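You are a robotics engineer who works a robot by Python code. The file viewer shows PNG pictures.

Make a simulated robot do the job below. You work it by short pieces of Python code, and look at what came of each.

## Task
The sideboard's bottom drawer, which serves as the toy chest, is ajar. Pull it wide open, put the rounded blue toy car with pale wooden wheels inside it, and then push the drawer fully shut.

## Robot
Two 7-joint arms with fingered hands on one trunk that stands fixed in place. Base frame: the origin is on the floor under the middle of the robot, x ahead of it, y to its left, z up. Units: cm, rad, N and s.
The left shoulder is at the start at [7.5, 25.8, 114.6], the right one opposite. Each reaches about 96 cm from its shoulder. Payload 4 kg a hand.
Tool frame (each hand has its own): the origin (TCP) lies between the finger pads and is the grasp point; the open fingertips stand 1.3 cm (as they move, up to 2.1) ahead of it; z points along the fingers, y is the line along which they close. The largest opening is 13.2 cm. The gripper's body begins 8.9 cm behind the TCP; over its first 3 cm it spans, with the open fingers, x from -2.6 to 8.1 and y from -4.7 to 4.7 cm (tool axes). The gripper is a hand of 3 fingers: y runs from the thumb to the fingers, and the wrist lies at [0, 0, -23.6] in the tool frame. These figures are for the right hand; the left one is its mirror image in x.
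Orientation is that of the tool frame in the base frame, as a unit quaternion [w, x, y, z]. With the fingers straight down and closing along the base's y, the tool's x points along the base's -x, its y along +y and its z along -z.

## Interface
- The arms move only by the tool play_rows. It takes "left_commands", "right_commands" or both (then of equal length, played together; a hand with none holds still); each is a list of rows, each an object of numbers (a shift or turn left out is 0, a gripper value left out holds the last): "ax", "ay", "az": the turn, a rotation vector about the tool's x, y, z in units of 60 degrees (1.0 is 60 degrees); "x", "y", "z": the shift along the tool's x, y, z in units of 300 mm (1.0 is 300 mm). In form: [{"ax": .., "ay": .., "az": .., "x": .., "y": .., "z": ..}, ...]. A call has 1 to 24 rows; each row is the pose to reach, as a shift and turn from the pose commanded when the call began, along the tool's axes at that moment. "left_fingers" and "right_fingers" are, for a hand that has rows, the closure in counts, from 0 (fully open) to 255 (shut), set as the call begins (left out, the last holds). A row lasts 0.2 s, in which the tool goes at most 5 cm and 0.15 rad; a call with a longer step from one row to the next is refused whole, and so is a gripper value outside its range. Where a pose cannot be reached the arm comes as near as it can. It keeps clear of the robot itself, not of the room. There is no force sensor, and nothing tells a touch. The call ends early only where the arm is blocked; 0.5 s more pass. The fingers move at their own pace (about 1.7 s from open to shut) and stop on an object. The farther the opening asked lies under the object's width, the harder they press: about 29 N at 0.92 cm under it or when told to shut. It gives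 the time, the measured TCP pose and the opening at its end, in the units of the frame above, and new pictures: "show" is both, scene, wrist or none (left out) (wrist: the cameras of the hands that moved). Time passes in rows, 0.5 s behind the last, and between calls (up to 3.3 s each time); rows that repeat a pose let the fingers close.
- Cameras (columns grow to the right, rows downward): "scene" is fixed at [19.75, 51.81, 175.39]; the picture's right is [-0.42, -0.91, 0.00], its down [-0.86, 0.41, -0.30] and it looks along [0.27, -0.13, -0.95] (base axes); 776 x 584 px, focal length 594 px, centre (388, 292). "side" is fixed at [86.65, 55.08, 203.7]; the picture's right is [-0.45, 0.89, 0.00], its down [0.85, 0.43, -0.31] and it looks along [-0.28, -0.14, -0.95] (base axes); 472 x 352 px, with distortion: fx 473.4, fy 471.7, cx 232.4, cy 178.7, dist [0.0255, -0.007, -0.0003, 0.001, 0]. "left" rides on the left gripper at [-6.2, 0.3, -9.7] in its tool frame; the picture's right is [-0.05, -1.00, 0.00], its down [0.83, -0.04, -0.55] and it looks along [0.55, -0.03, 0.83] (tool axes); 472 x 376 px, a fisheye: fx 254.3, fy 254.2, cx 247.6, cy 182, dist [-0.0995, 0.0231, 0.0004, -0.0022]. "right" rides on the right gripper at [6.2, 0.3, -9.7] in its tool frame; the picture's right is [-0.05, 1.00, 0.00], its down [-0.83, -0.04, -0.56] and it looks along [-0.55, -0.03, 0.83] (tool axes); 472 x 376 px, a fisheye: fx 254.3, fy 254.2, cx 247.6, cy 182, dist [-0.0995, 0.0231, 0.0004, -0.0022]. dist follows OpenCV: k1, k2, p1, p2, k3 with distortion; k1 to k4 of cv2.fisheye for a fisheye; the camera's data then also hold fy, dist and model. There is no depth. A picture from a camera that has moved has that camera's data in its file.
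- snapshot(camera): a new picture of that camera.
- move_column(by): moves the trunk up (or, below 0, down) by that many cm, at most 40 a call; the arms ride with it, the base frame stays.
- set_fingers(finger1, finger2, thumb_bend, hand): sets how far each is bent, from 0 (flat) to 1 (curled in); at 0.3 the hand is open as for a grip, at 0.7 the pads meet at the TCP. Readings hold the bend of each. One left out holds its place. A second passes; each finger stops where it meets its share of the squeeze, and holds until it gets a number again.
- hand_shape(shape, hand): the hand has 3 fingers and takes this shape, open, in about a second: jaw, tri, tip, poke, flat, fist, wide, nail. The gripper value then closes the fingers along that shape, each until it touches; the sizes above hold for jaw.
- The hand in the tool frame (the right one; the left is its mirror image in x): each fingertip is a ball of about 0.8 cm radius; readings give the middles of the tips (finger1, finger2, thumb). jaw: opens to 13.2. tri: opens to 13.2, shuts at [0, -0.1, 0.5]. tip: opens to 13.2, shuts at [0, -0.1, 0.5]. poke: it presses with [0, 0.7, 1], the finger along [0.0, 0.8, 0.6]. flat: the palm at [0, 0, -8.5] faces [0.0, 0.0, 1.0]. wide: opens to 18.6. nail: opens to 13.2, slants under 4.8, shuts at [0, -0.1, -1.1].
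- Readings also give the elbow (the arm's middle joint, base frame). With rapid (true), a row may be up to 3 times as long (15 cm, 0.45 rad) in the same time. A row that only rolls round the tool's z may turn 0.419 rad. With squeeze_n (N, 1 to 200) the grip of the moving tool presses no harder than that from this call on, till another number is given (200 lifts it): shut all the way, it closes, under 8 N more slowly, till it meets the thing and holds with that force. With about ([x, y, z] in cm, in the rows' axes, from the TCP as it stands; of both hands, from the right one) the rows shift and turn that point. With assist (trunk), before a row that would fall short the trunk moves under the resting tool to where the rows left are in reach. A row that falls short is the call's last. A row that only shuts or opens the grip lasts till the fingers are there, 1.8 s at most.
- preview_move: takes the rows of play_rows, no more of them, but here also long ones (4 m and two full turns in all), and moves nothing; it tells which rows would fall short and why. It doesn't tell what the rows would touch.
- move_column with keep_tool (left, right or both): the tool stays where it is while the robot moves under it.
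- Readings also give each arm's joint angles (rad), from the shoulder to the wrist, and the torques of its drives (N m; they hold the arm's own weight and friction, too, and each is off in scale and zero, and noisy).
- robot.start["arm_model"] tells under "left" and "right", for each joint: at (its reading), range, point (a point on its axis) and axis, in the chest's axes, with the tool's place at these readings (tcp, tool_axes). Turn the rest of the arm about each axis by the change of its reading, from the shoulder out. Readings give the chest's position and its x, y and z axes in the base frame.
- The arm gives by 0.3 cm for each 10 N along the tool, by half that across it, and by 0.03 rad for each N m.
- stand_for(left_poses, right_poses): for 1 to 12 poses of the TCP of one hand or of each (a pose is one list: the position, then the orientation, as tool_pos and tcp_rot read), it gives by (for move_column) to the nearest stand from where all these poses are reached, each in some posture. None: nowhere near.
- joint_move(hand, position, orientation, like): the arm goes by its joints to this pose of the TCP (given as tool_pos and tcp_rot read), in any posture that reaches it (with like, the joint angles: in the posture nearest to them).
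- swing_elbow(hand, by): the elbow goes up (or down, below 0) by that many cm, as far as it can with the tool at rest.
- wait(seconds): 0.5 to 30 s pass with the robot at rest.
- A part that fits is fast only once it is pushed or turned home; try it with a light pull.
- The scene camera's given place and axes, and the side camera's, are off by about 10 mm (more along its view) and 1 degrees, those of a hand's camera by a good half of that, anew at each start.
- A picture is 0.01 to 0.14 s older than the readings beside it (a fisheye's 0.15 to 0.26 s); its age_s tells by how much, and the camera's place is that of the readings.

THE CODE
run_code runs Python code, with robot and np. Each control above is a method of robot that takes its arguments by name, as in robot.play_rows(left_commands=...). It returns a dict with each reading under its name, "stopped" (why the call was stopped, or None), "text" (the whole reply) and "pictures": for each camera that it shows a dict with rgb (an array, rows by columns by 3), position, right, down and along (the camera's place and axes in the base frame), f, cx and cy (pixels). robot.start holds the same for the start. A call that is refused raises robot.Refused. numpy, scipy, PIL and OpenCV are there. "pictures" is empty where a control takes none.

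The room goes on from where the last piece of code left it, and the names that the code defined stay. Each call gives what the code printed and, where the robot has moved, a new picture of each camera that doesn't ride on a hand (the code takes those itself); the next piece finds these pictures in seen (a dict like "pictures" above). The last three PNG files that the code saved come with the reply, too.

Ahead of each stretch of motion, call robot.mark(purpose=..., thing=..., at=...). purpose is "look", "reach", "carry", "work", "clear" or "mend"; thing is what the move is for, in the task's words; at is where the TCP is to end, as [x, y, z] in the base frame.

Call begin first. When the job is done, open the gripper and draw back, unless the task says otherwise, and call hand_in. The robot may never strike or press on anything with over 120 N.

Request:
begin()

```text
The code runs in /workdir/runs/start0.
time_s: 0.0
left_tool_pos: [45.09, 49.15, 106.22]
left_tcp_rot: [-0.001, 0.0, 1.0, -0.001]
left_opening: 13.2
left_shape: jaw
left_bend: [0.3, 0.3, 0.3]
left_fingertips: [[-1.23, 7.4, 0.53], [1.19, 7.49, 0.53], [0.04, -7.49, 0.44]]
left_joint angles: [1.127, 1.489, -0.497, 1.733, -1.55, 2.005, -1.349]
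left_joint torques: [7.81, 12.97, 9.81, -0.37, 0.82, -0.32, 0.03]
left_elbow: [12.57, 59.6, 114.38]
right_tool_pos: [53.18, 2.44, 111.51]
right_tcp_rot: [-0.001, 0.0, 1.0, 0.0]
right_opening: 13.2
right_shape: jaw
right_bend: [0.3, 0.3, 0.3]
right_fingertips: [[1.23, 7.46, 0.49], [-1.21, 7.4, 0.53], [-0.02, -7.5, 0.44]]
right_joint angles: [1.899, 0.204, -1.196, 1.293, -1.555, 1.99, 2.688]
right_joint torques: [16.7, 0.46, 5.94, -0.99, 0.9, 0.07, -0.08]
right_elbow: [40.93, -29.61, 120.17]
trunk travel left (down, up): [-18.4, 27.7]
chest position: [4.02, 0.23, 115.31]
chest axes: [[0.9798, -0.0004, -0.1998], [0.0, 1.0, -0.0021], [0.1998, 0.002, 0.9798]]
at 0 s; pictures: scene, side
```

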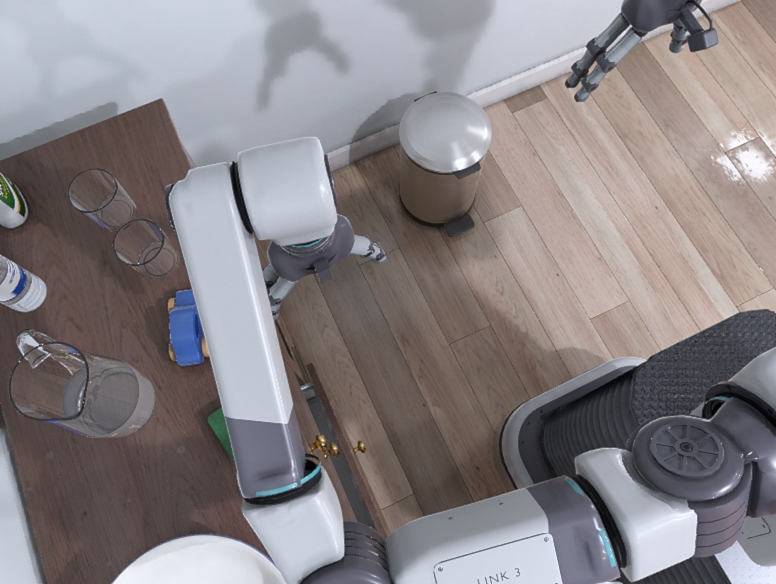

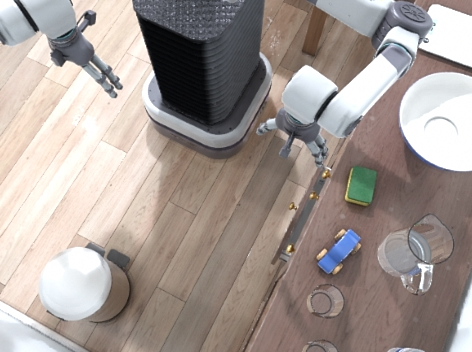

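```python
import json, os
from PIL import Image
s=robot.start
for k,v in s.items():
    if k not in('pictures',): print(k, ':', v)
for c,p in s['pictures'].items():
    print(c, {k:v for k,v in p.items() if k!='rgb'})
print(os.listdir('.'))
P0={}
for c in ['scene','side','left','right']:
    r=robot.snapshot(camera=c)
    P0[c]=r['pictures'][c]
    print(c, {k:v for k,v in P0[c].items() if k!='rgb'})
def save(p,name,scale=2,box=None):
    im=Image.fromarray(p['rgb'])
    if box: im=im.crop(box)
    im=im.resize((int(im.width*scale),int(im.height*scale)),Image.LANCZOS)
    im.save(name)
save(P0['left'],'l0.png');save(P0['right'],'r0.png');save(P0['side'],'s0.png',3)
```

```text
stopped : None
text : time_s: 0.0
left_tool_pos: [45.09, 49.15, 106.22]
left_tcp_rot: [-0.001, 0.0, 1.0, -0.001]
left_opening: 13.2
left_shape: jaw
left_bend: [0.3, 0.3, 0.3]
left_fingertips: [[-1.23, 7.4, 0.53], [1.19, 7.49, 0.53], [0.04, -7.49, 0.44]]
left_joint angles: [1.127, 1.489, -0.497, 1.733, -1.55, 2.005, -1.349]
left_joint torques: [7.81, 12.97, 9.81, -0.37, 0.82, -0.32, 0.03]
left_elbow: [12.57, 59.6, 114.38]
right_tool_pos: [53.18, 2.44, 111.51]
right_tcp_rot: [-0.001, 0.0, 1.0, 0.0]
right_opening: 13.2
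right_shape: jaw
right_bend: [0.3, 0.3, 0.3]
right_fingertips: [[1.23, 7.46, 0.49], [-1.21, 7.4, 0.53], [-0.02, -7.5, 0.44]]
right_joint angles: [1.899, 0.204, -1.196, 1.293, -1.555, 1.99, 2.688]
right_joint torques: [16.7, 0.46, 5.94, -0.99, 0.9, 0.07, -0.08]
right_elbow: [40.93, -29.61, 120.17]
trunk travel left (down, up): [-18.4, 27.7]
chest position: [4.02, 0.23, 115.31]
chest axes: [[0.9798, -0.0004, -0.1998], [0.0, 1.0, -0.0021], [0.1998, 0.002, 0.9798]]
time_s : 0.0
left_tool_pos : [45.09, 49.15, 106.22]
left_tcp_rot : [-0.001, 0.0, 1.0, -0.001]
left_opening : 13.2
left_shape : jaw
left_bend : [0.3, 0.3, 0.3]
left_fingertips : [[-1.23, 7.4, 0.53], [1.19, 7.49, 0.53], [0.04, -7.49, 0.44]]
left_joint angles : [1.127, 1.489, -0.497, 1.733, -1.55, 2.005, -1.349]
left_joint torques : [7.81, 12.97, 9.81, -0.37, 0.82, -0.32, 0.03]
left_elbow : [12.57, 59.6, 114.38]
right_tool_pos : [53.18, 2.44, 111.51]
right_tcp_rot : [-0.001, 0.0, 1.0, 0.0]
right_opening : 13.2
right_shape : jaw
right_bend : [0.3, 0.3, 0.3]
right_fingertips : [[1.23, 7.46, 0.49], [-1.21, 7.4, 0.53], [-0.02, -7.5, 0.44]]
right_joint angles : [1.899, 0.204, -1.196, 1.293, -1.555, 1.99, 2.688]
right_joint torques : [16.7, 0.46, 5.94, -0.99, 0.9, 0.07, -0.08]
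right_elbow : [40.93, -29.61, 120.17]
trunk travel left (down, up) : [-18.4, 27.7]
chest position : [4.02, 0.23, 115.31]
chest axes : [[0.9798, -0.0004, -0.1998], [0.0, 1.0, -0.0021], [0.1998, 0.002, 0.9798]]
arm_model : {'left': {'at': [1.12783, 1.48911, -0.49707, 1.73311, -1.55055, 2.00556, -1.34949], 'range': [[-1.15192, 2.96706], [-0.40143, 2.56563], [-2.56563, 2.56563], [0.03491, 2.51327], [-2.86234, 2.86234], [-2.00713, 2.00713], [-3.00197, 3.00197]], 'point': [[3.48, 18.22, 0.06], [3.48, 25.58, 0.07], [4.23, 35.73, -0.26], [8.51, 59.31, 0.83], [18.46, 60.0, 8.08], [36.84, 48.57, 22.75], [37.96, 48.59, 17.36]], 'axis': [[0.0004, -1.0, -0.002], [0.4247, -0.0017, 0.9053], [-0.0735, -0.9968, 0.0326], [0.5906, -0.0699, -0.8039], [-0.7812, 0.2004, -0.5913], [0.2143, 0.9756, 0.0474], [-0.2028, -0.003, 0.9792]], 'slides': [False, False, False, False, False, False, False], 'tcp': [41.63, 48.64, -0.4], 'tool_axes': [[-0.9792, 0.0, -0.2028], [-0.0007, 1.0, 0.003], [0.2028, 0.003, -0.9792]]}, 'right': {'at': [1.89927, 0.20351, -1.19538, 1.29346, -1.55456, 1.9895, 2.68816], 'range': [[-1.15192, 2.96706], [-0.40143, 2.56563], [-2.56563, 2.56563], [0.03491, 2.51327], [-2.86234, 2.86234], [-2.00713, 2.00713], [-3.00197, 3.00197]], 'point': [[3.5, -18.7, -0.02], [3.5, -26.06, -0.03], [12.93, -28.12, 3.22], [35.12, -30.06, 12.11], [41.56, -21.69, 18.46], [43.64, 1.93, 29.48], [44.76, 1.95, 24.09]], 'axis': [[0.0004, -1.0, -0.002], [0.3266, 0.0021, -0.9451], [0.9257, -0.2024, 0.3195], [-0.3738, -0.361, 0.8544], [0.3088, 0.8202, 0.4817], [-0.8806, 0.4379, -0.1812], [0.2029, 0.003, -0.9792]], 'slides': [False, False, False, False, False, False, False], 'tcp': [48.44, 2.0, 6.34], 'tool_axes': [[-0.9792, -0.0001, -0.2029], [-0.0007, 1.0, 0.0029], [0.2029, 0.003, -0.9792]]}}
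scene {'position': array([ 19.75,  51.81, 175.39]), 'right': array([-0.425 , -0.9052,  0.    ]), 'down': array([-0.8633,  0.4054, -0.3006]), 'along': array([ 0.2721, -0.1278, -0.9537]), 'f': 593.9, 'cx': 388.0, 'cy': 292.0, 'age_s': 0.047}
right {'position': array([ 46.99,   2.71, 121.11]), 'right': array([ 0.0524,  0.9987, -0.0017]), 'down': array([ 0.831 , -0.0426,  0.5546]), 'along': array([ 0.5538, -0.0305, -0.8321]), 'f': 254.3, 'cx': 247.6, 'cy': 182.0, 'fy': 254.2, 'dist': array([-0.0995,  0.0231,  0.0004, -0.0022]), 'model': 'fisheye', 'age_s': 0.211}
left {'position': array([ 51.61,  49.39, 115.72]), 'right': array([ 5.160e-02, -9.986e-01,  4.000e-04]), 'down': array([-0.8301, -0.0427,  0.5561]), 'along': array([-0.5553, -0.0289, -0.8312]), 'f': 254.3, 'cx': 247.6, 'cy': 182.0, 'fy': 254.2, 'dist': array([-0.0995,  0.0231,  0.0004, -0.0022]), 'model': 'fisheye', 'age_s': 0.163}
side {'position': array([ 86.65,  55.08, 203.7 ]), 'right': array([-0.4536,  0.8912,  0.    ]), 'down': array([ 0.8474,  0.4313, -0.3097]), 'along': array([-0.276 , -0.1404, -0.9508]), 'f': 473.4, 'cx': 232.4, 'cy': 178.7, 'fy': 471.7, 'dist': array([ 0.0255, -0.007 , -0.0003,  0.001 ,  0.    ]), 'model': 'radial', 'age_s': 0.05}
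['now.json', '.link', '.new', '.mark', '.shown', 'printed.txt', 'pics']
scene {'position': array([ 19.75,  51.81, 175.39]), 'right': array([-0.425 , -0.9052,  0.    ]), 'down': array([-0.8633,  0.4054, -0.3006]), 'along': array([ 0.2721, -0.1278, -0.9537]), 'f': 593.9, 'cx': 388.0, 'cy': 292.0, 'age_s': 0.047}
side {'position': array([ 86.65,  55.08, 203.7 ]), 'right': array([-0.4536,  0.8912,  0.    ]), 'down': array([ 0.8474,  0.4313, -0.3097]), 'along': array([-0.276 , -0.1404, -0.9508]), 'f': 473.4, 'cx': 232.4, 'cy': 178.7, 'fy': 471.7, 'dist': array([ 0.0255, -0.007 , -0.0003,  0.001 ,  0.    ]), 'model': 'radial', 'age_s': 0.05}
left {'position': array([ 51.61,  49.39, 115.72]), 'right': array([ 5.160e-02, -9.986e-01,  4.000e-04]), 'down': array([-0.8301, -0.0427,  0.5561]), 'along': array([-0.5553, -0.0289, -0.8312]), 'f': 254.3, 'cx': 247.6, 'cy': 182.0, 'fy': 254.2, 'dist': array([-0.0995,  0.0231,  0.0004, -0.0022]), 'model': 'fisheye', 'age_s': 0.163}
right {'position': array([ 46.99,   2.71, 121.11]), 'right': array([ 0.0524,  0.9987, -0.0017]), 'down': array([ 0.831 , -0.0426,  0.5546]), 'along': array([ 0.5538, -0.0305, -0.8321]), 'f': 254.3, 'cx': 247.6, 'cy': 182.0, 'fy': 254.2, 'dist': array([-0.0995,  0.0231,  0.0004, -0.0022]), 'model': 'fisheye', 'age_s': 0.211}
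at 0 s; pictures: l0.png, r0.png, s0.png
```

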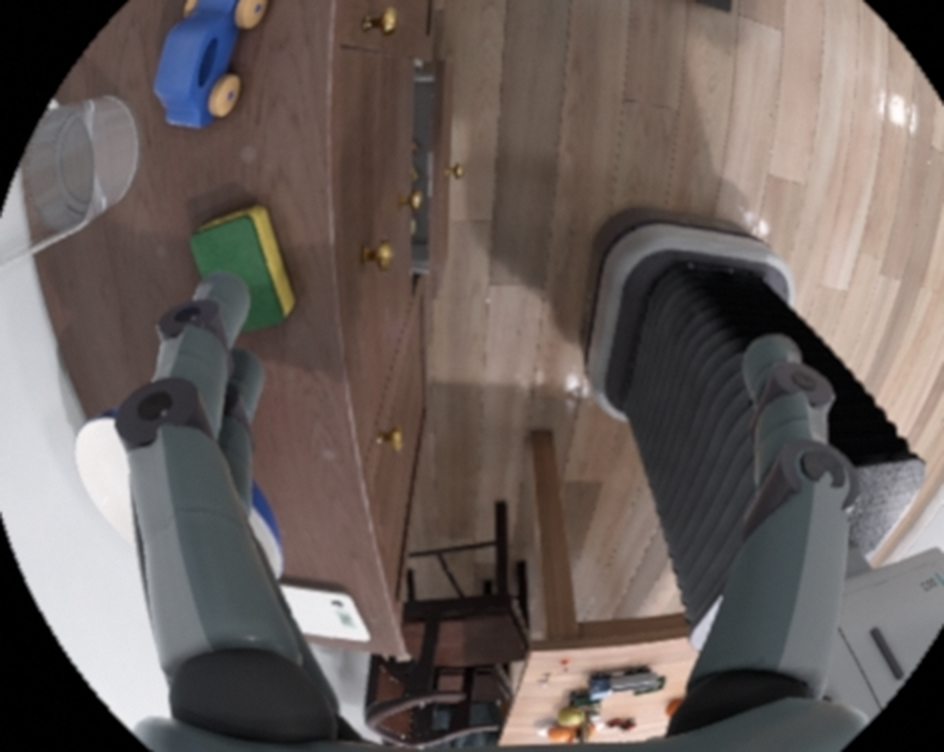

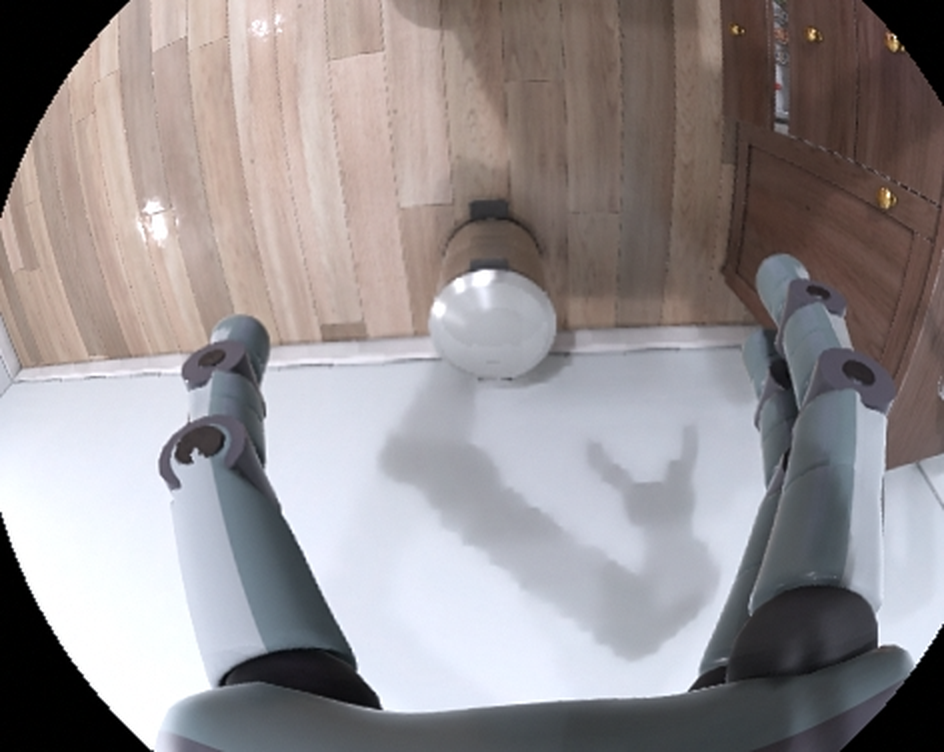

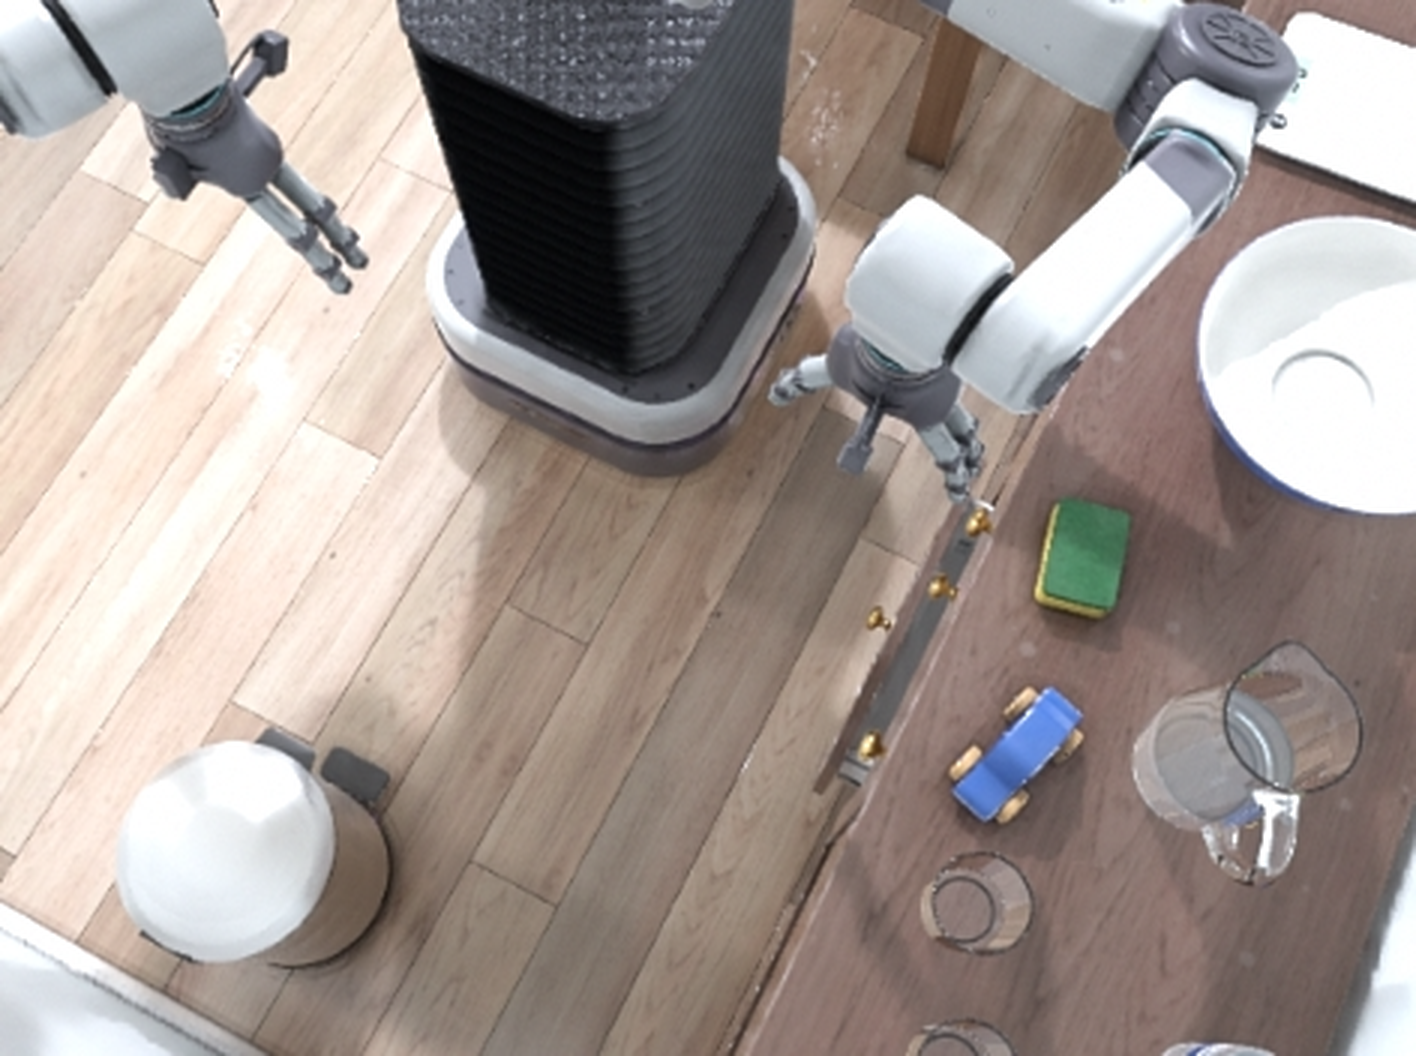

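```python
import cv2
from scipy.spatial.transform import Rotation as Rot
from PIL import ImageDraw
def camR(p): return np.array([p['right'],p['down'],p['along']]).T
def K(p): return np.array([[p['f'],0,p['cx']],[0,p.get('fy',p['f']),p['cy']],[0,0,1.]])
def ray(p,u,v):
    pts=np.array([[[u,v]]],float)
    m=p.get('model')
    if m=='fisheye':
        xd=(u-p['cx'])/p['f']; yd=(v-p['cy'])/p['fy']; td=np.hypot(xd,yd); k=p['dist']
        t=td
        for _ in range(50):
            f=t*(1+k[0]*t**2+k[1]*t**4+k[2]*t**6+k[3]*t**8)-td
            df=1+3*k[0]*t**2+5*k[1]*t**4+7*k[2]*t**6+9*k[3]*t**8
            t-=f/df
        d=np.array([np.sin(t)*xd/max(td,1e-9),np.sin(t)*yd/max(td,1e-9),np.cos(t)])
    else:
        q=cv2.undistortPoints(pts,K(p),np.array(p.get('dist',np.zeros(5)),float))[0,0]
        d=np.array([q[0],q[1],1.])
    d=camR(p)@d
    return np.array(p['position'],float),d/np.linalg.norm(d)
def proj(p,X):
    X=np.atleast_2d(X).astype(float)
    c=(X-p['position'])@camR(p)
    if p.get('model')=='fisheye':
        r=np.hypot(c[:,0],c[:,1]); t=np.arctan2(r,c[:,2]); k=p['dist']
        td=t*(1+k[0]*t**2+k[1]*t**4+k[2]*t**6+k[3]*t**8)
        return np.c_[p['cx']+p['f']*td*c[:,0]/r,p['cy']+p['fy']*td*c[:,1]/r]
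    return cv2.projectPoints(c,np.zeros(3),np.zeros(3),K(p),np.array(p.get('dist',np.zeros(5)),float))[0][:,0]
def tri(obs):
    A=np.zeros((3,3));b=np.zeros(3);rs=[]
    for p,u,v in obs:
        o,d=ray(p,u,v);M=np.eye(3)-np.outer(d,d);A+=M;b+=M@o;rs.append((o,M))
    X=np.linalg.solve(A,b)
    return X.round(2),[round(float(np.linalg.norm(M@(X-o))),2) for o,M in rs]
def onplane(p,u,v,ax,val):
    o,d=ray(p,u,v);return (o+d*(val-o[ax])/d[ax]).round(2)
def zoom(p,box,scale,name,pts=None,gamma=1.0,step=10):
    a=p['rgb']
    if gamma!=1: a=(255*(a/255.)**gamma).astype(np.uint8)
    im=Image.fromarray(a).crop(box)
    im=im.resize((int(im.width*scale),int(im.height*scale)),Image.BICUBIC)
    d=ImageDraw.Draw(im)
    for x in range((box[0]//step+1)*step,box[2],step):
        X=(x+.5-box[0])*scale; d.line([X,0,X,8],fill='yellow'); d.text((X-8,9),str(x),fill='yellow')
    for y in range((box[1]//step+1)*step,box[3],step):
        Y=(y+.5-box[1])*scale; d.line([0,Y,8,Y],fill='yellow'); d.text((10,Y-5),str(y),fill='yellow')
    if pts is not None:
        for u,v in pts:
            X=(u+.5-box[0])*scale;Y=(v+.5-box[1])*scale
            d.line([X-5,Y,X+5,Y],fill='red');d.line([X,Y-5,X,Y+5],fill='red')
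    im.save(name)
zoom(P0['scene'],(150,270,410,540),4,'a.png',gamma=.8,step=20)
zoom(P0['side'],(250,140,400,300),7,'b.png')
zoom(P0['left'],(60,0,260,170),6,'c.png',gamma=.7)
```

```text
at 0 s; pictures: a.png, b.png, c.png
```

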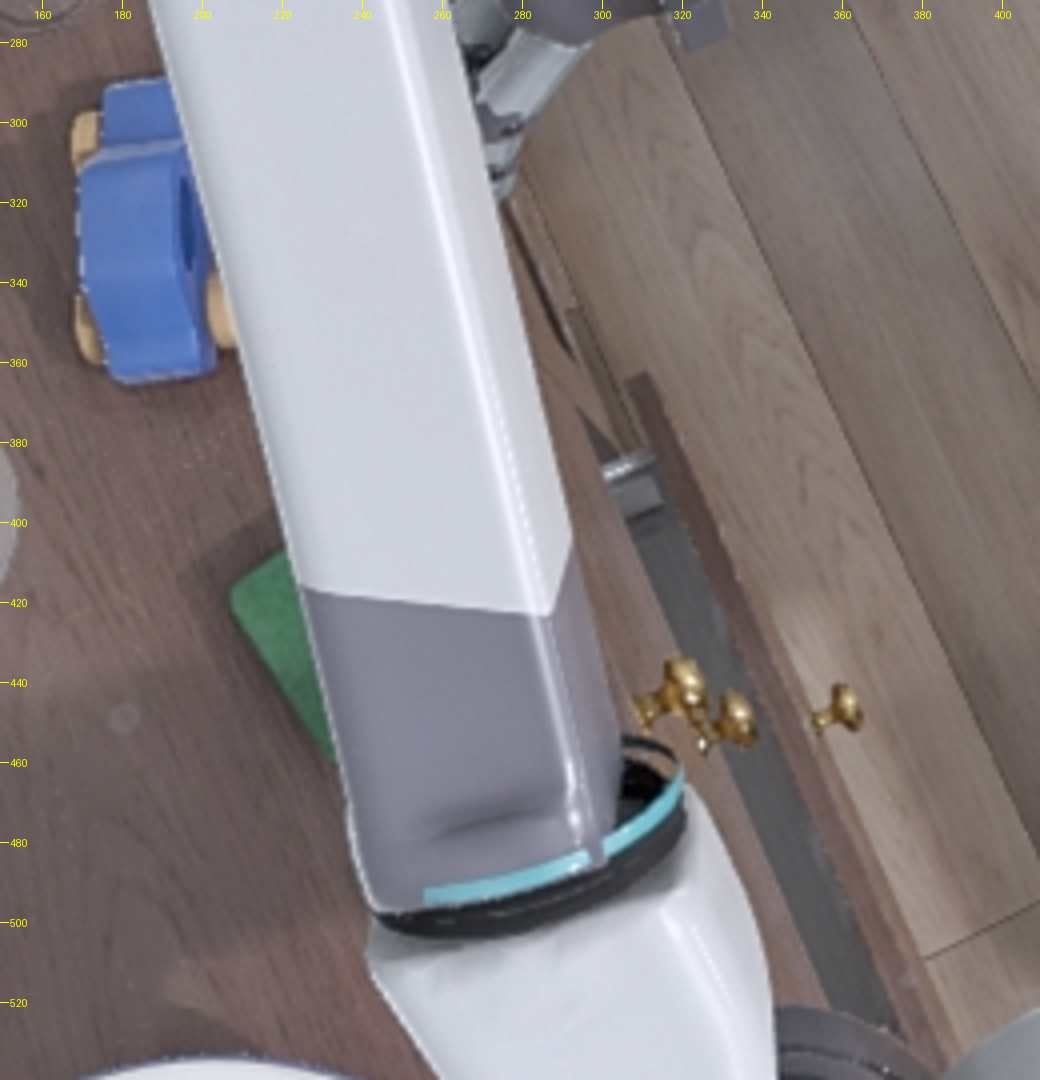

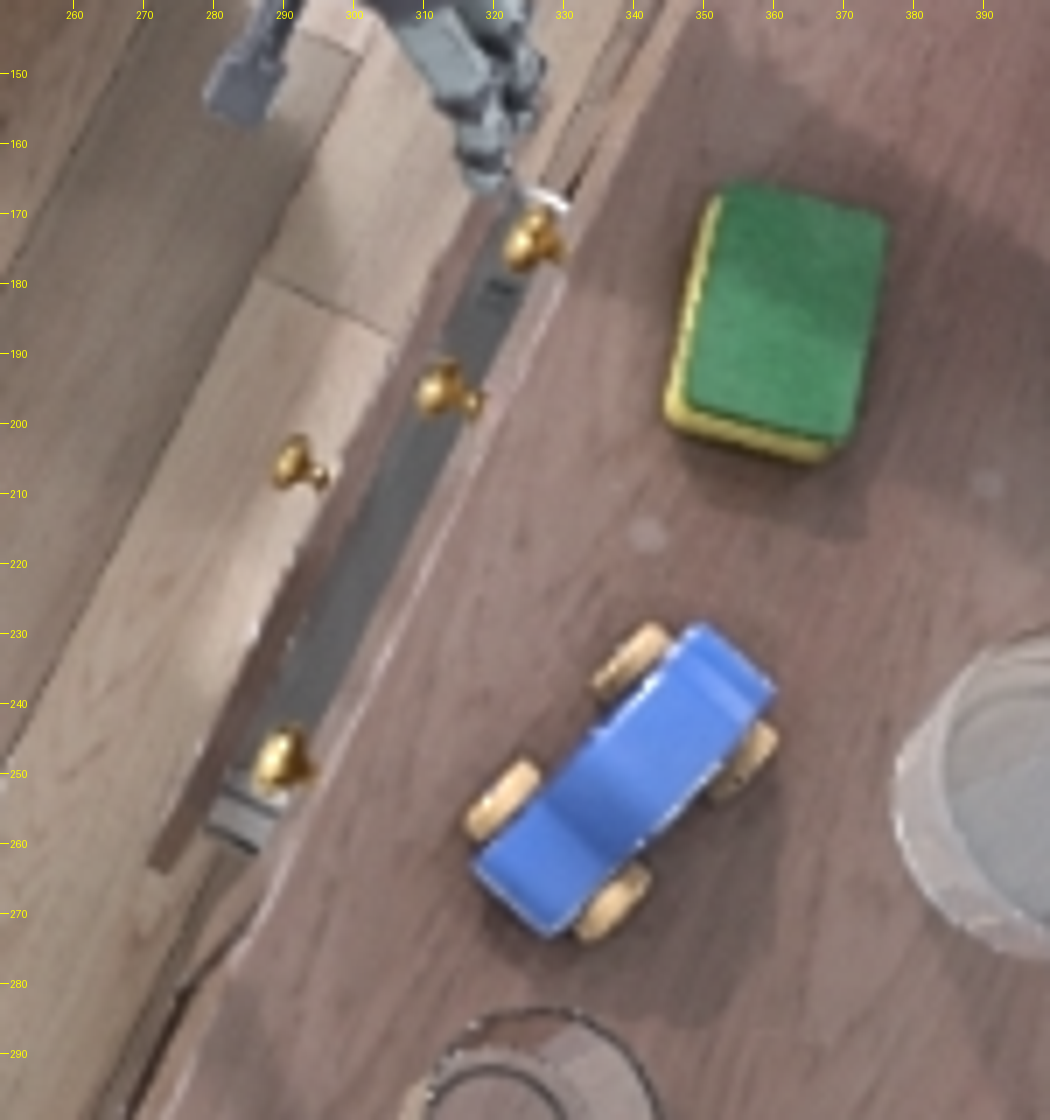

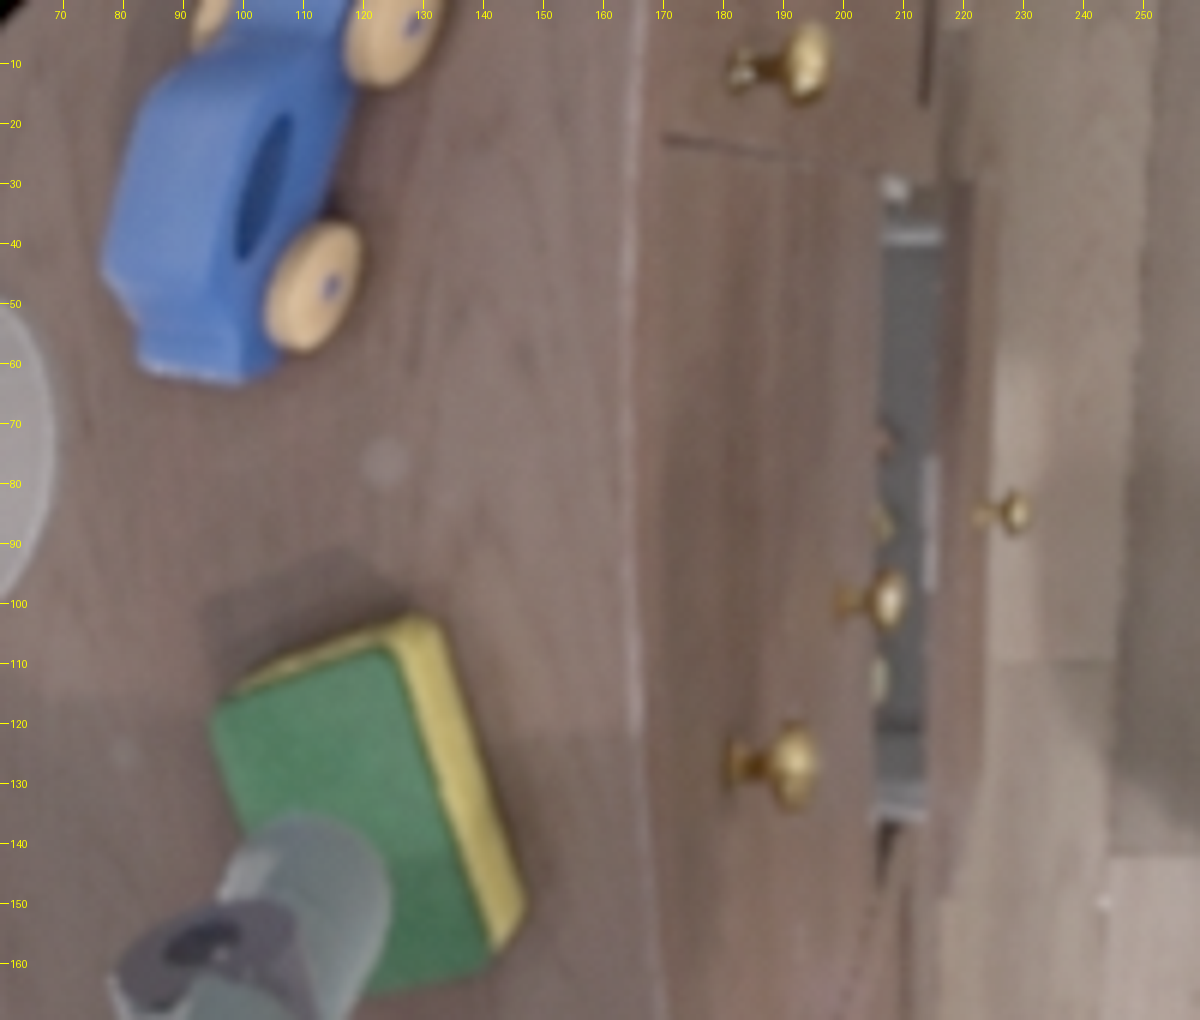

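```python
sc,sd,L,R=P0['scene'],P0['side'],P0['left'],P0['right']
zoom(R,(340,0,472,150),7,'a.png',gamma=.7)
print('bottom',tri([(sc,361,446.3),(sd,291,205.5),(L,228.5,85),(R,368,15)]))
print('mid',tri([(sc,334,449),(sd,312,195),(L,207.5,99.5),(R,406,17)]))
print('top',tri([(sc,321,441),(sd,325.5,174),(L,192,127),(R,446,22)]))
print('door',tri([(sd,289.5,248),(L,194,10),(R,442,99)]))
print('bottom sc sd',tri([(sc,361,446.3),(sd,291,205.5)]))
print('front corner',tri([(sc,311,362.5),(sd,270.7,262.5),(L,221.5,29.5)]))
print('spot',tri([(sc,180,449),(sd,390.5,208.5),(L,80,124.5)]))
print('spot2',tri([(sd,342,216),(L,123.5,76.5)]))
print('sponge c',tri([(sc,207,419),(sd,370,202.5),(L,94.5,119)]))
print('wheel',tri([(sc,205.5,347),(sd,339.5,234),(L,111,47)]))
def toolR(q): return Rot.from_quat([q[1],q[2],q[3],q[0]]).as_matrix()
def tips(r,h): return np.array(r[h+'_tool_pos'])+np.array(r[h+'_fingertips'])@toolR(r[h+'_tcp_rot']).T
T=np.r_[tips(s,'left'),tips(s,'right')]
print(T,proj(sc,T),proj(sd,T),proj(L,T[:3]),proj(R,T[3:]))
zoom(sc,(240,0,740,340),2.5,'b.png',pts=proj(sc,T),step=20)
zoom(sd,(60,40,350,190),4.5,'c.png',pts=proj(sd,T))
```

```text
bottom (array([31.23, 55.01, 17.15]), [1.23, 1.23, 0.8, 0.86])
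mid (array([31.4 , 59.96, 41.27]), [0.94, 1.04, 0.55, 0.56])
top (array([31.64, 60.06, 64.84]), [0.77, 0.6, 0.45, 0.72])
door (array([57.81, 59.72, 65.15]), [0.46, 0.47, 0.11])
bottom sc sd (array([30.41, 54.36, 12.01]), [0.41, 0.41])
front corner (array([55.6 , 57.95, 16.78]), [0.2, 1.62, 1.8])
spot (array([38.29, 79.29, 79.11]), [0.59, 0.74, 0.61])
spot2 (array([46.81, 67.74, 80.85]), [0.31, 0.31])
sponge c (array([40.19, 73.29, 81.91]), [0.51, 0.74, 0.58])
wheel (array([51.51, 69.71, 80.46]), [0.6, 0.78, 0.58])
[[ 46.31892274  56.54892274 105.67274215]
 [ 43.8989274   56.6389274  105.67740215]
 [ 45.04913506  41.65913506 105.79506173]
 [ 51.94902246   9.9        111.02246098]
 [ 54.38893758   9.84       110.97758106]
 [ 53.19911996  -5.06       111.06996088]] [[261.43130357 291.52249572]
 [268.0172482  308.93420411]
 [375.54452413 251.88562594]
 [578.76236368  91.90494709]
 [569.31759678  77.28302993]
 [672.77640732  42.88080823]] [[321.6559431  164.25273958]
 [326.44872392 155.26227523]
 [263.15018561 131.17186792]
 [120.63502332  86.97013024]
 [114.64692207  95.81730868]
 [ 59.78963734  64.03558789]] [[103.0377264  152.79427333]
 [111.36465935 191.03180861]
 [382.81308905 186.70879864]] [[393.84980024 147.10873605]
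 [383.22554947 186.05941612]
 [111.06106076 180.57534077]]
at 0 s; pictures: a.png, b.png, c.png
```

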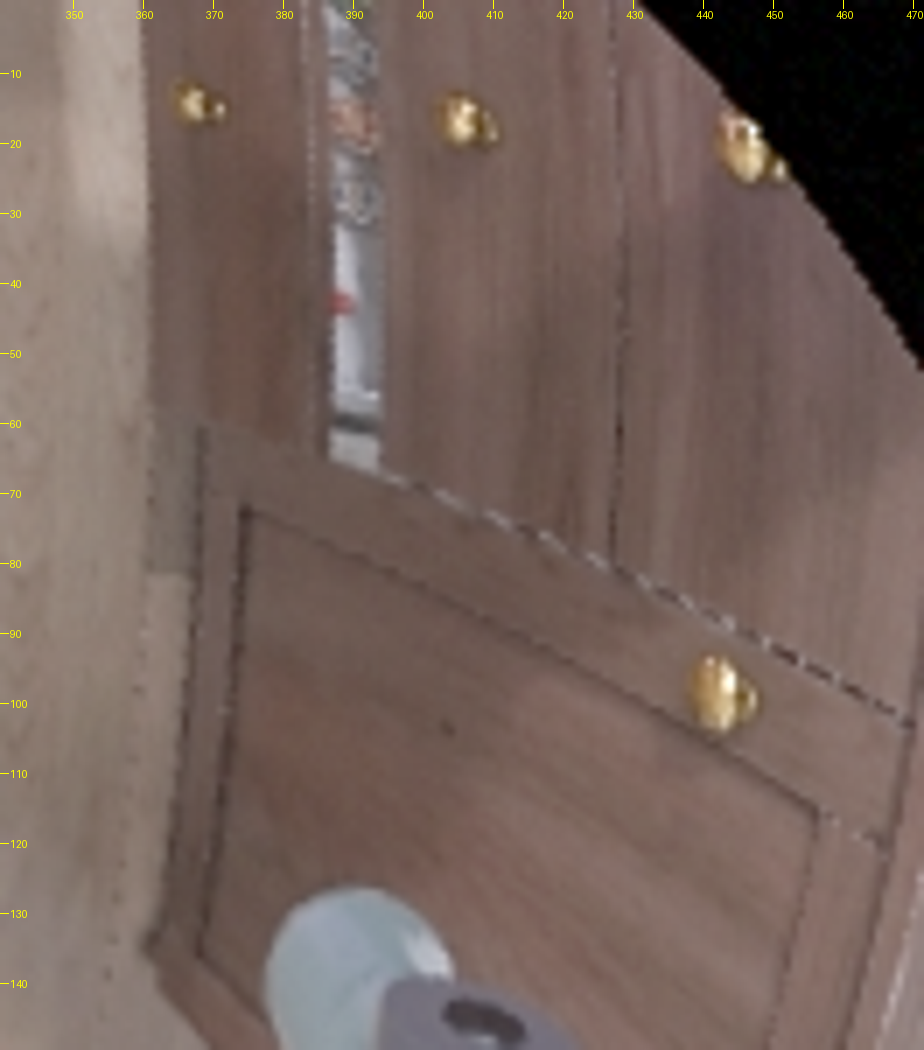

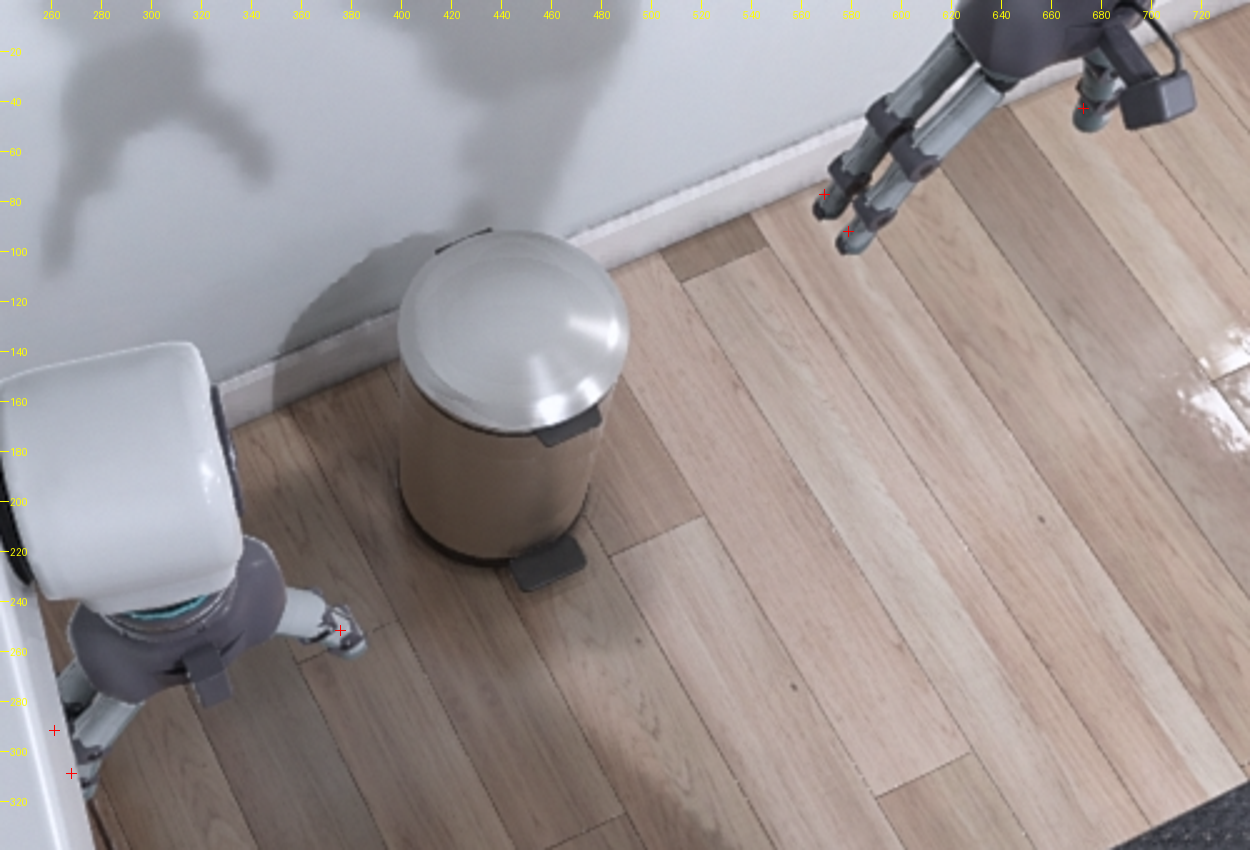

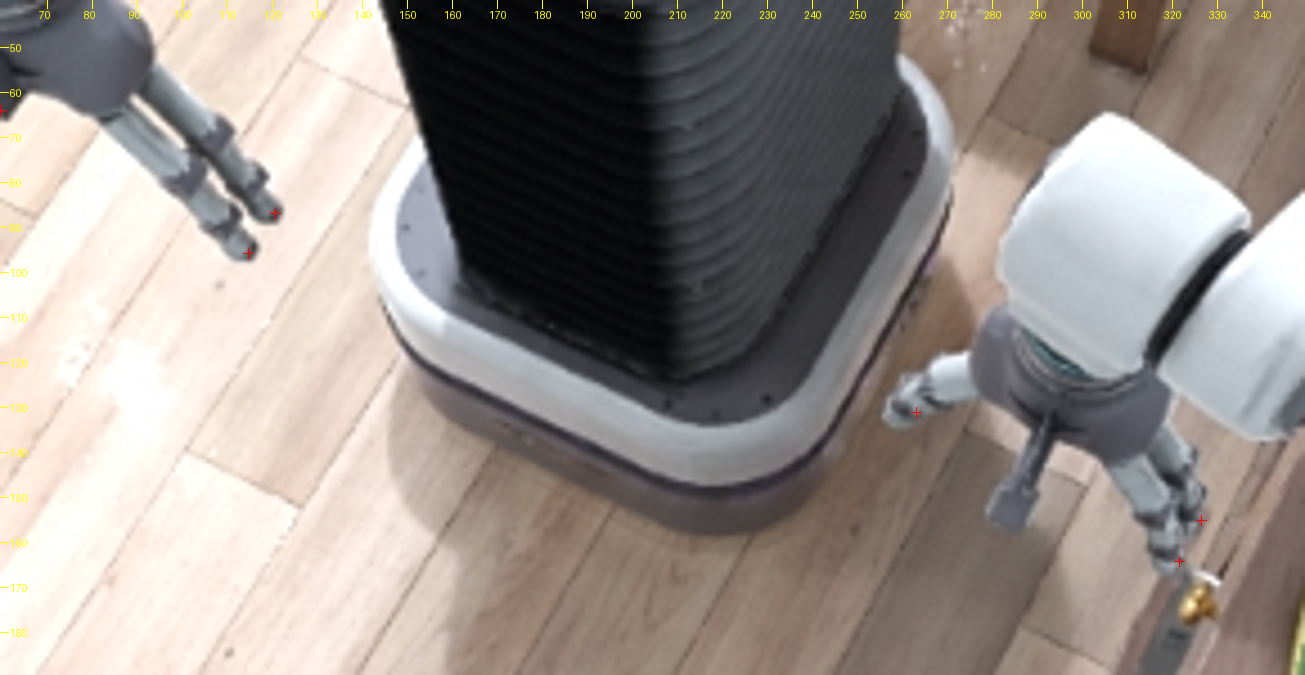

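```python
from scipy.optimize import least_squares
def adj(p,d,local=False):
    q=dict(p); Rc=camR(p); Rn=Rc@Rot.from_rotvec(d[3:6]).as_matrix()
    q['position']=np.array(p['position'])+Rc@d[:3]
    q['right'],q['down'],q['along']=Rn.T
    return q
camidx={'scene':0,'side':1,'left':2,'right':3}
PICS={'sc':('scene',sc),'sd':('side',sd),'L':('left',L),'R':('right',R)}
known=[('sc',T[3],580.3,96),('sc',T[4],570,82.5),('sc',T[5],675,46.5),('sc',T[2],380,257),('sc',T[1],273,314),
('sd',T[3],119,86),('sd',T[4],113,94.3),('sd',T[2],259.5,131),('sd',T[0],319,163.5),('sd',T[1],323,155.5)]
pts={'bottom':[('sc',361,446.3),('sd',291,205.5),('L',228.5,85),('R',367,14.3)],
'mid':[('sc',334,449),('sd',312,195),('L',207.5,99.5),('R',405.3,16.5)],
'top':[('sc',321,441),('sd',325,174),('L',192,127),('R',445,20.5)],
'door':[('sd',289.5,248),('L',194,10),('R',441.5,98.5)],
'spot':[('sc',180,449),('sd',390.5,208.5),('L',80,124.5)],
'spot2':[('sd',342,216),('L',123.5,76.5)],
'fl_a':[('sc',521,206),('sd',125.3,152.3)],
'fl_b':[('sc',483,222),('sd',170.5,201.5)],
}
pts.pop('fl_a');pts.pop('fl_b')
def BA(pts,known,planes={}):
    names=list(pts)
    X0=np.array([tri([(PICS[c][1],u,v) for c,u,v in pts[n]])[0] for n in names])
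    def f(x):
        D=x[:24].reshape(4,6);X=x[24:].reshape(-1,3)
        C={k:adj(p,D[camidx[c]]) for k,(c,p) in PICS.items()}
        r=[]
        for i in range(4):
            sg=1 if i<2 else .55
            r+=list(D[i,:3]/(np.array([.6,.6,1.])*sg))+list(D[i,3:]/(.011*sg))
        for c,Xk,u,v in known: r+=list((proj(C[c],Xk)[0]-[u,v])/1.2)
        for n,Xn in zip(names,X):
            for c,u,v in pts[n]: r+=list((proj(C[c],Xn)[0]-[u,v])/.7)
            if n in planes: r.append((Xn[2]-planes[n])/.1)
        return np.array(r)
    o=least_squares(f,np.r_[np.zeros(24),X0.ravel()])
    D=o.x[:24].reshape(4,6)
    print('cost',o.cost,len(o.fun));print(D.round(3))
    for n,X in zip(names,o.x[24:].reshape(-1,3)):print(n,X.round(2))
    return D,dict(zip(names,o.x[24:].reshape(-1,3)))
D,XP=BA(pts,known)
def fix(p,c): return adj(p,D[camidx[c]])
sc2,sd2,L2,R2=fix(sc,'scene'),fix(sd,'side'),fix(L,'left'),fix(R,'right')
print('pedal',tri([(sc2,459,224),(sd2,118,258),(R2,245,105)]))
for uv in [(217,158),(170,143),(147,120),(247,148),(270,90)]: print('base',onplane(sd2,*uv,2,3))
for uv in [(270.7,262.5),(273.5,264.3),(319,167)]: print('front top',onplane(sd2,*uv,2,29))
for uv in [(311,362.5),(305.5,365),(388,530)]: print('front top',onplane(sc2,*uv,2,29))
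for uv in [(286,270),(329,181),(347,143)]: print('top edge',onplane(sd2,*uv,2,79))
for uv in [(349.5,228.5),(360,238),(327.5,273),(317,263.5)]: print('car',onplane(sd2,*uv,2,83))
zoom(sc,(0,80,260,460),3.5,'a.png',gamma=.8,step=20)
zoom(sc,(380,180,776,584),2.7,'b.png',gamma=.8,step=20)
```

```text
cost 7.040178257202087 84
[[ 0.052 -0.107 -0.283  0.006 -0.007  0.005]
 [-0.248  0.26  -0.732  0.     0.008 -0.002]
 [-0.122  0.022 -0.124  0.002  0.003  0.   ]
 [ 0.057  0.163 -0.332 -0.     0.001  0.003]]
bottom [31.54 55.4  17.72]
mid [31.72 60.36 41.78]
top [31.84 60.37 65.32]
door [57.85 60.27 64.99]
spot [38.66 79.73 79.58]
spot2 [46.39 68.77 79.33]
pedal (array([81.35, -0.37,  3.11]), [0.36, 0.26, 0.22])
base [22.27 16.12  3.  ]
base [25.56 -6.43  3.  ]
base [ 20.34 -21.58   3.  ]
base [11.68 26.06  3.  ]
base [-19.97  22.56   3.  ]
front top [58.19 57.78 29.  ]
front top [58.31 58.98 29.  ]
front top [15.76 58.56 29.  ]
front top [54.5  57.93 29.  ]
front top [54.51 59.42 29.  ]
front top [11.02 57.18 29.  ]
top edge [66.4  61.42 79.  ]
top edge [38.66 61.71 79.  ]
top edge [25.81 61.74 79.  ]
car [49.79 71.42 83.  ]
car [50.88 74.8  83.  ]
car [62.97 70.87 83.  ]
car [61.98 67.55 83.  ]
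at 0 s; pictures: a.png, b.png
```

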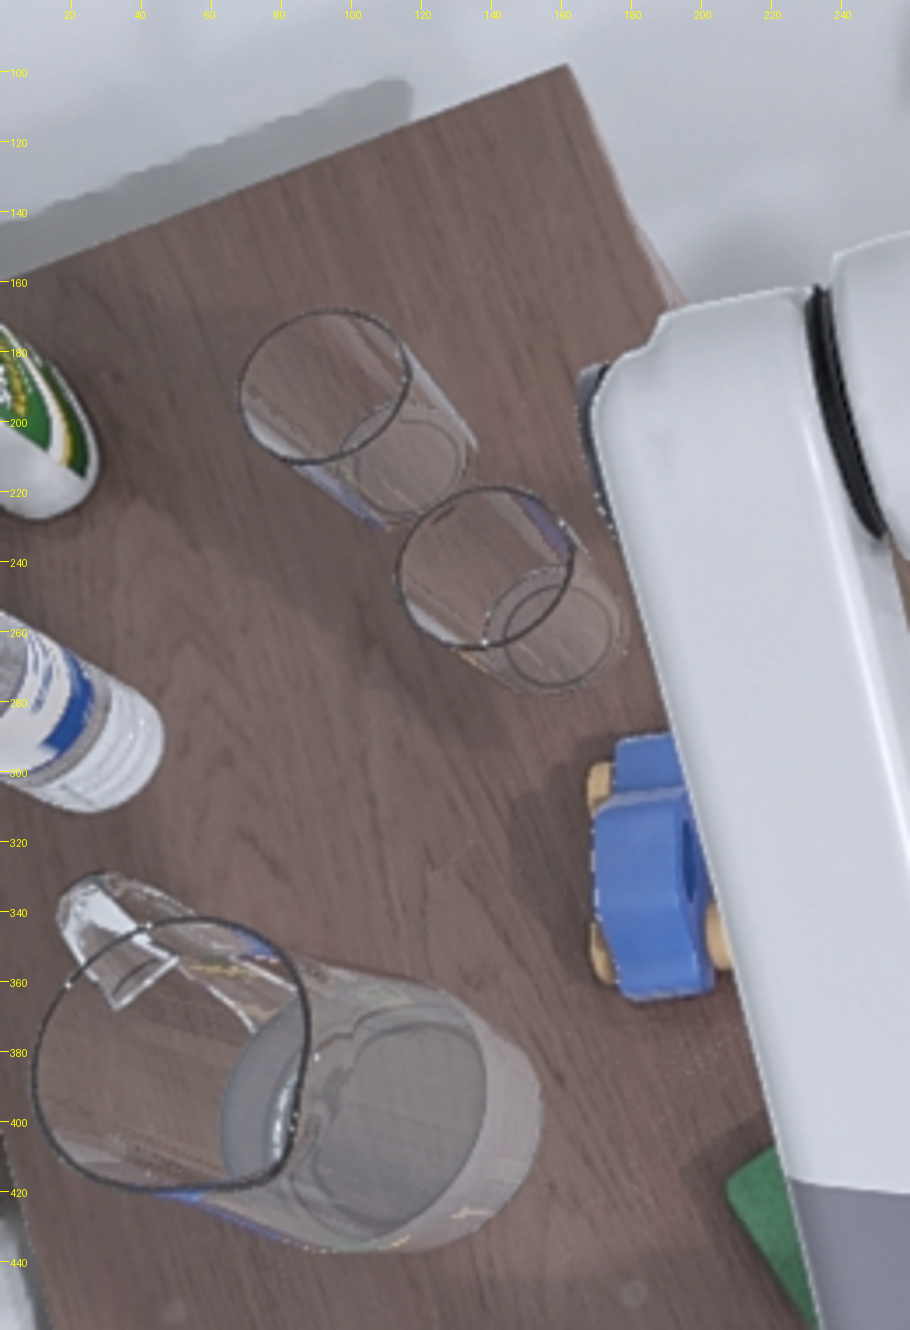

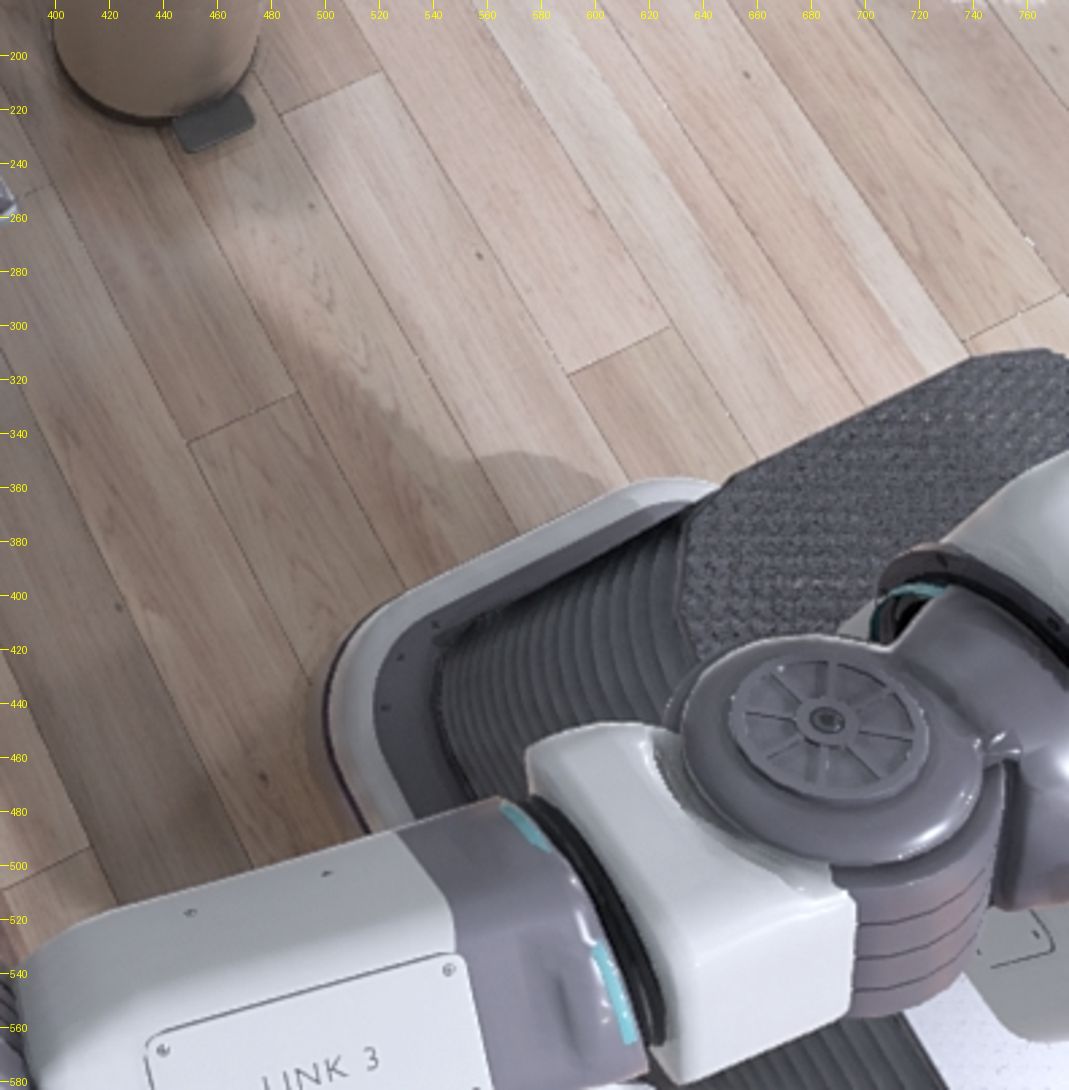

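```python
def quat(Rm):
    q=Rot.from_matrix(Rm).as_quat();return [float(q[3]),float(q[0]),float(q[1]),float(q[2])]
def frame(z,y):
    z=np.array(z,float);z/=np.linalg.norm(z);y=np.array(y,float);y=y-z*(y@z);y/=np.linalg.norm(y)
    return np.array([np.cross(y,z),y,z]).T
def knobR(tilt,yaw=0,sg=1):
    t=np.radians(tilt)
    Rm=frame([0,np.cos(t),-np.sin(t)],[sg,0,0])
    return Rot.from_euler('z',yaw,degrees=True).as_matrix()@Rm
for tilt in [10,20,30,40,50,60,75]:
  for sg in [1,-1]:
    Rm=knobR(tilt,0,sg)
    out=[]
    for ys in [[55.4],[55.4,45,35,30],[60.4]]:
        r=robot.stand_for(left_poses=[[31.5,y,17.7]+quat(Rm) for y in ys])
        out.append(r['text'].replace('\n',' ')[:150])
    print(tilt,sg,Rm[:,0].round(2),out)
print(r)
```

```text
10 1 [0.   0.17 0.98] ['by: None', 'by: None', 'by: None']
10 -1 [ 0.   -0.17 -0.98] ['by: None', 'by: None', 'by: None']
20 1 [0.   0.34 0.94] ['by: None', 'by: None', 'by: None']
20 -1 [ 0.   -0.34 -0.94] ['by: None', 'by: None', 'by: None']
30 1 [0.   0.5  0.87] ['by: None', 'by: None', 'by: None']
30 -1 [ 0.   -0.5  -0.87] ['by: None', 'by: None', 'by: None']
40 1 [0.   0.64 0.77] ['by: None', 'by: None', 'by: None']
40 -1 [ 0.   -0.64 -0.77] ['by: None', 'by: None', 'by: None']
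50 1 [0.   0.77 0.64] ['by: None', 'by: None', 'by: None']
50 -1 [ 0.   -0.77 -0.64] ['by: None', 'by: None', 'by: None']
60 1 [0.   0.87 0.5 ] ['by: None', 'by: None', 'by: None']
60 -1 [ 0.   -0.87 -0.5 ] ['by: None', 'by: None', 'by: None']
75 1 [0.   0.97 0.26] ['by: -10.0', 'by: -10.0', 'by: None']
75 -1 [ 0.   -0.97 -0.26] ['by: -10.0', 'by: -10.0', 'by: None']
{'stopped': None, 'text': 'by: None', 'by': None, 'pictures': {}}
at 0 s; pictures: scene, side
```

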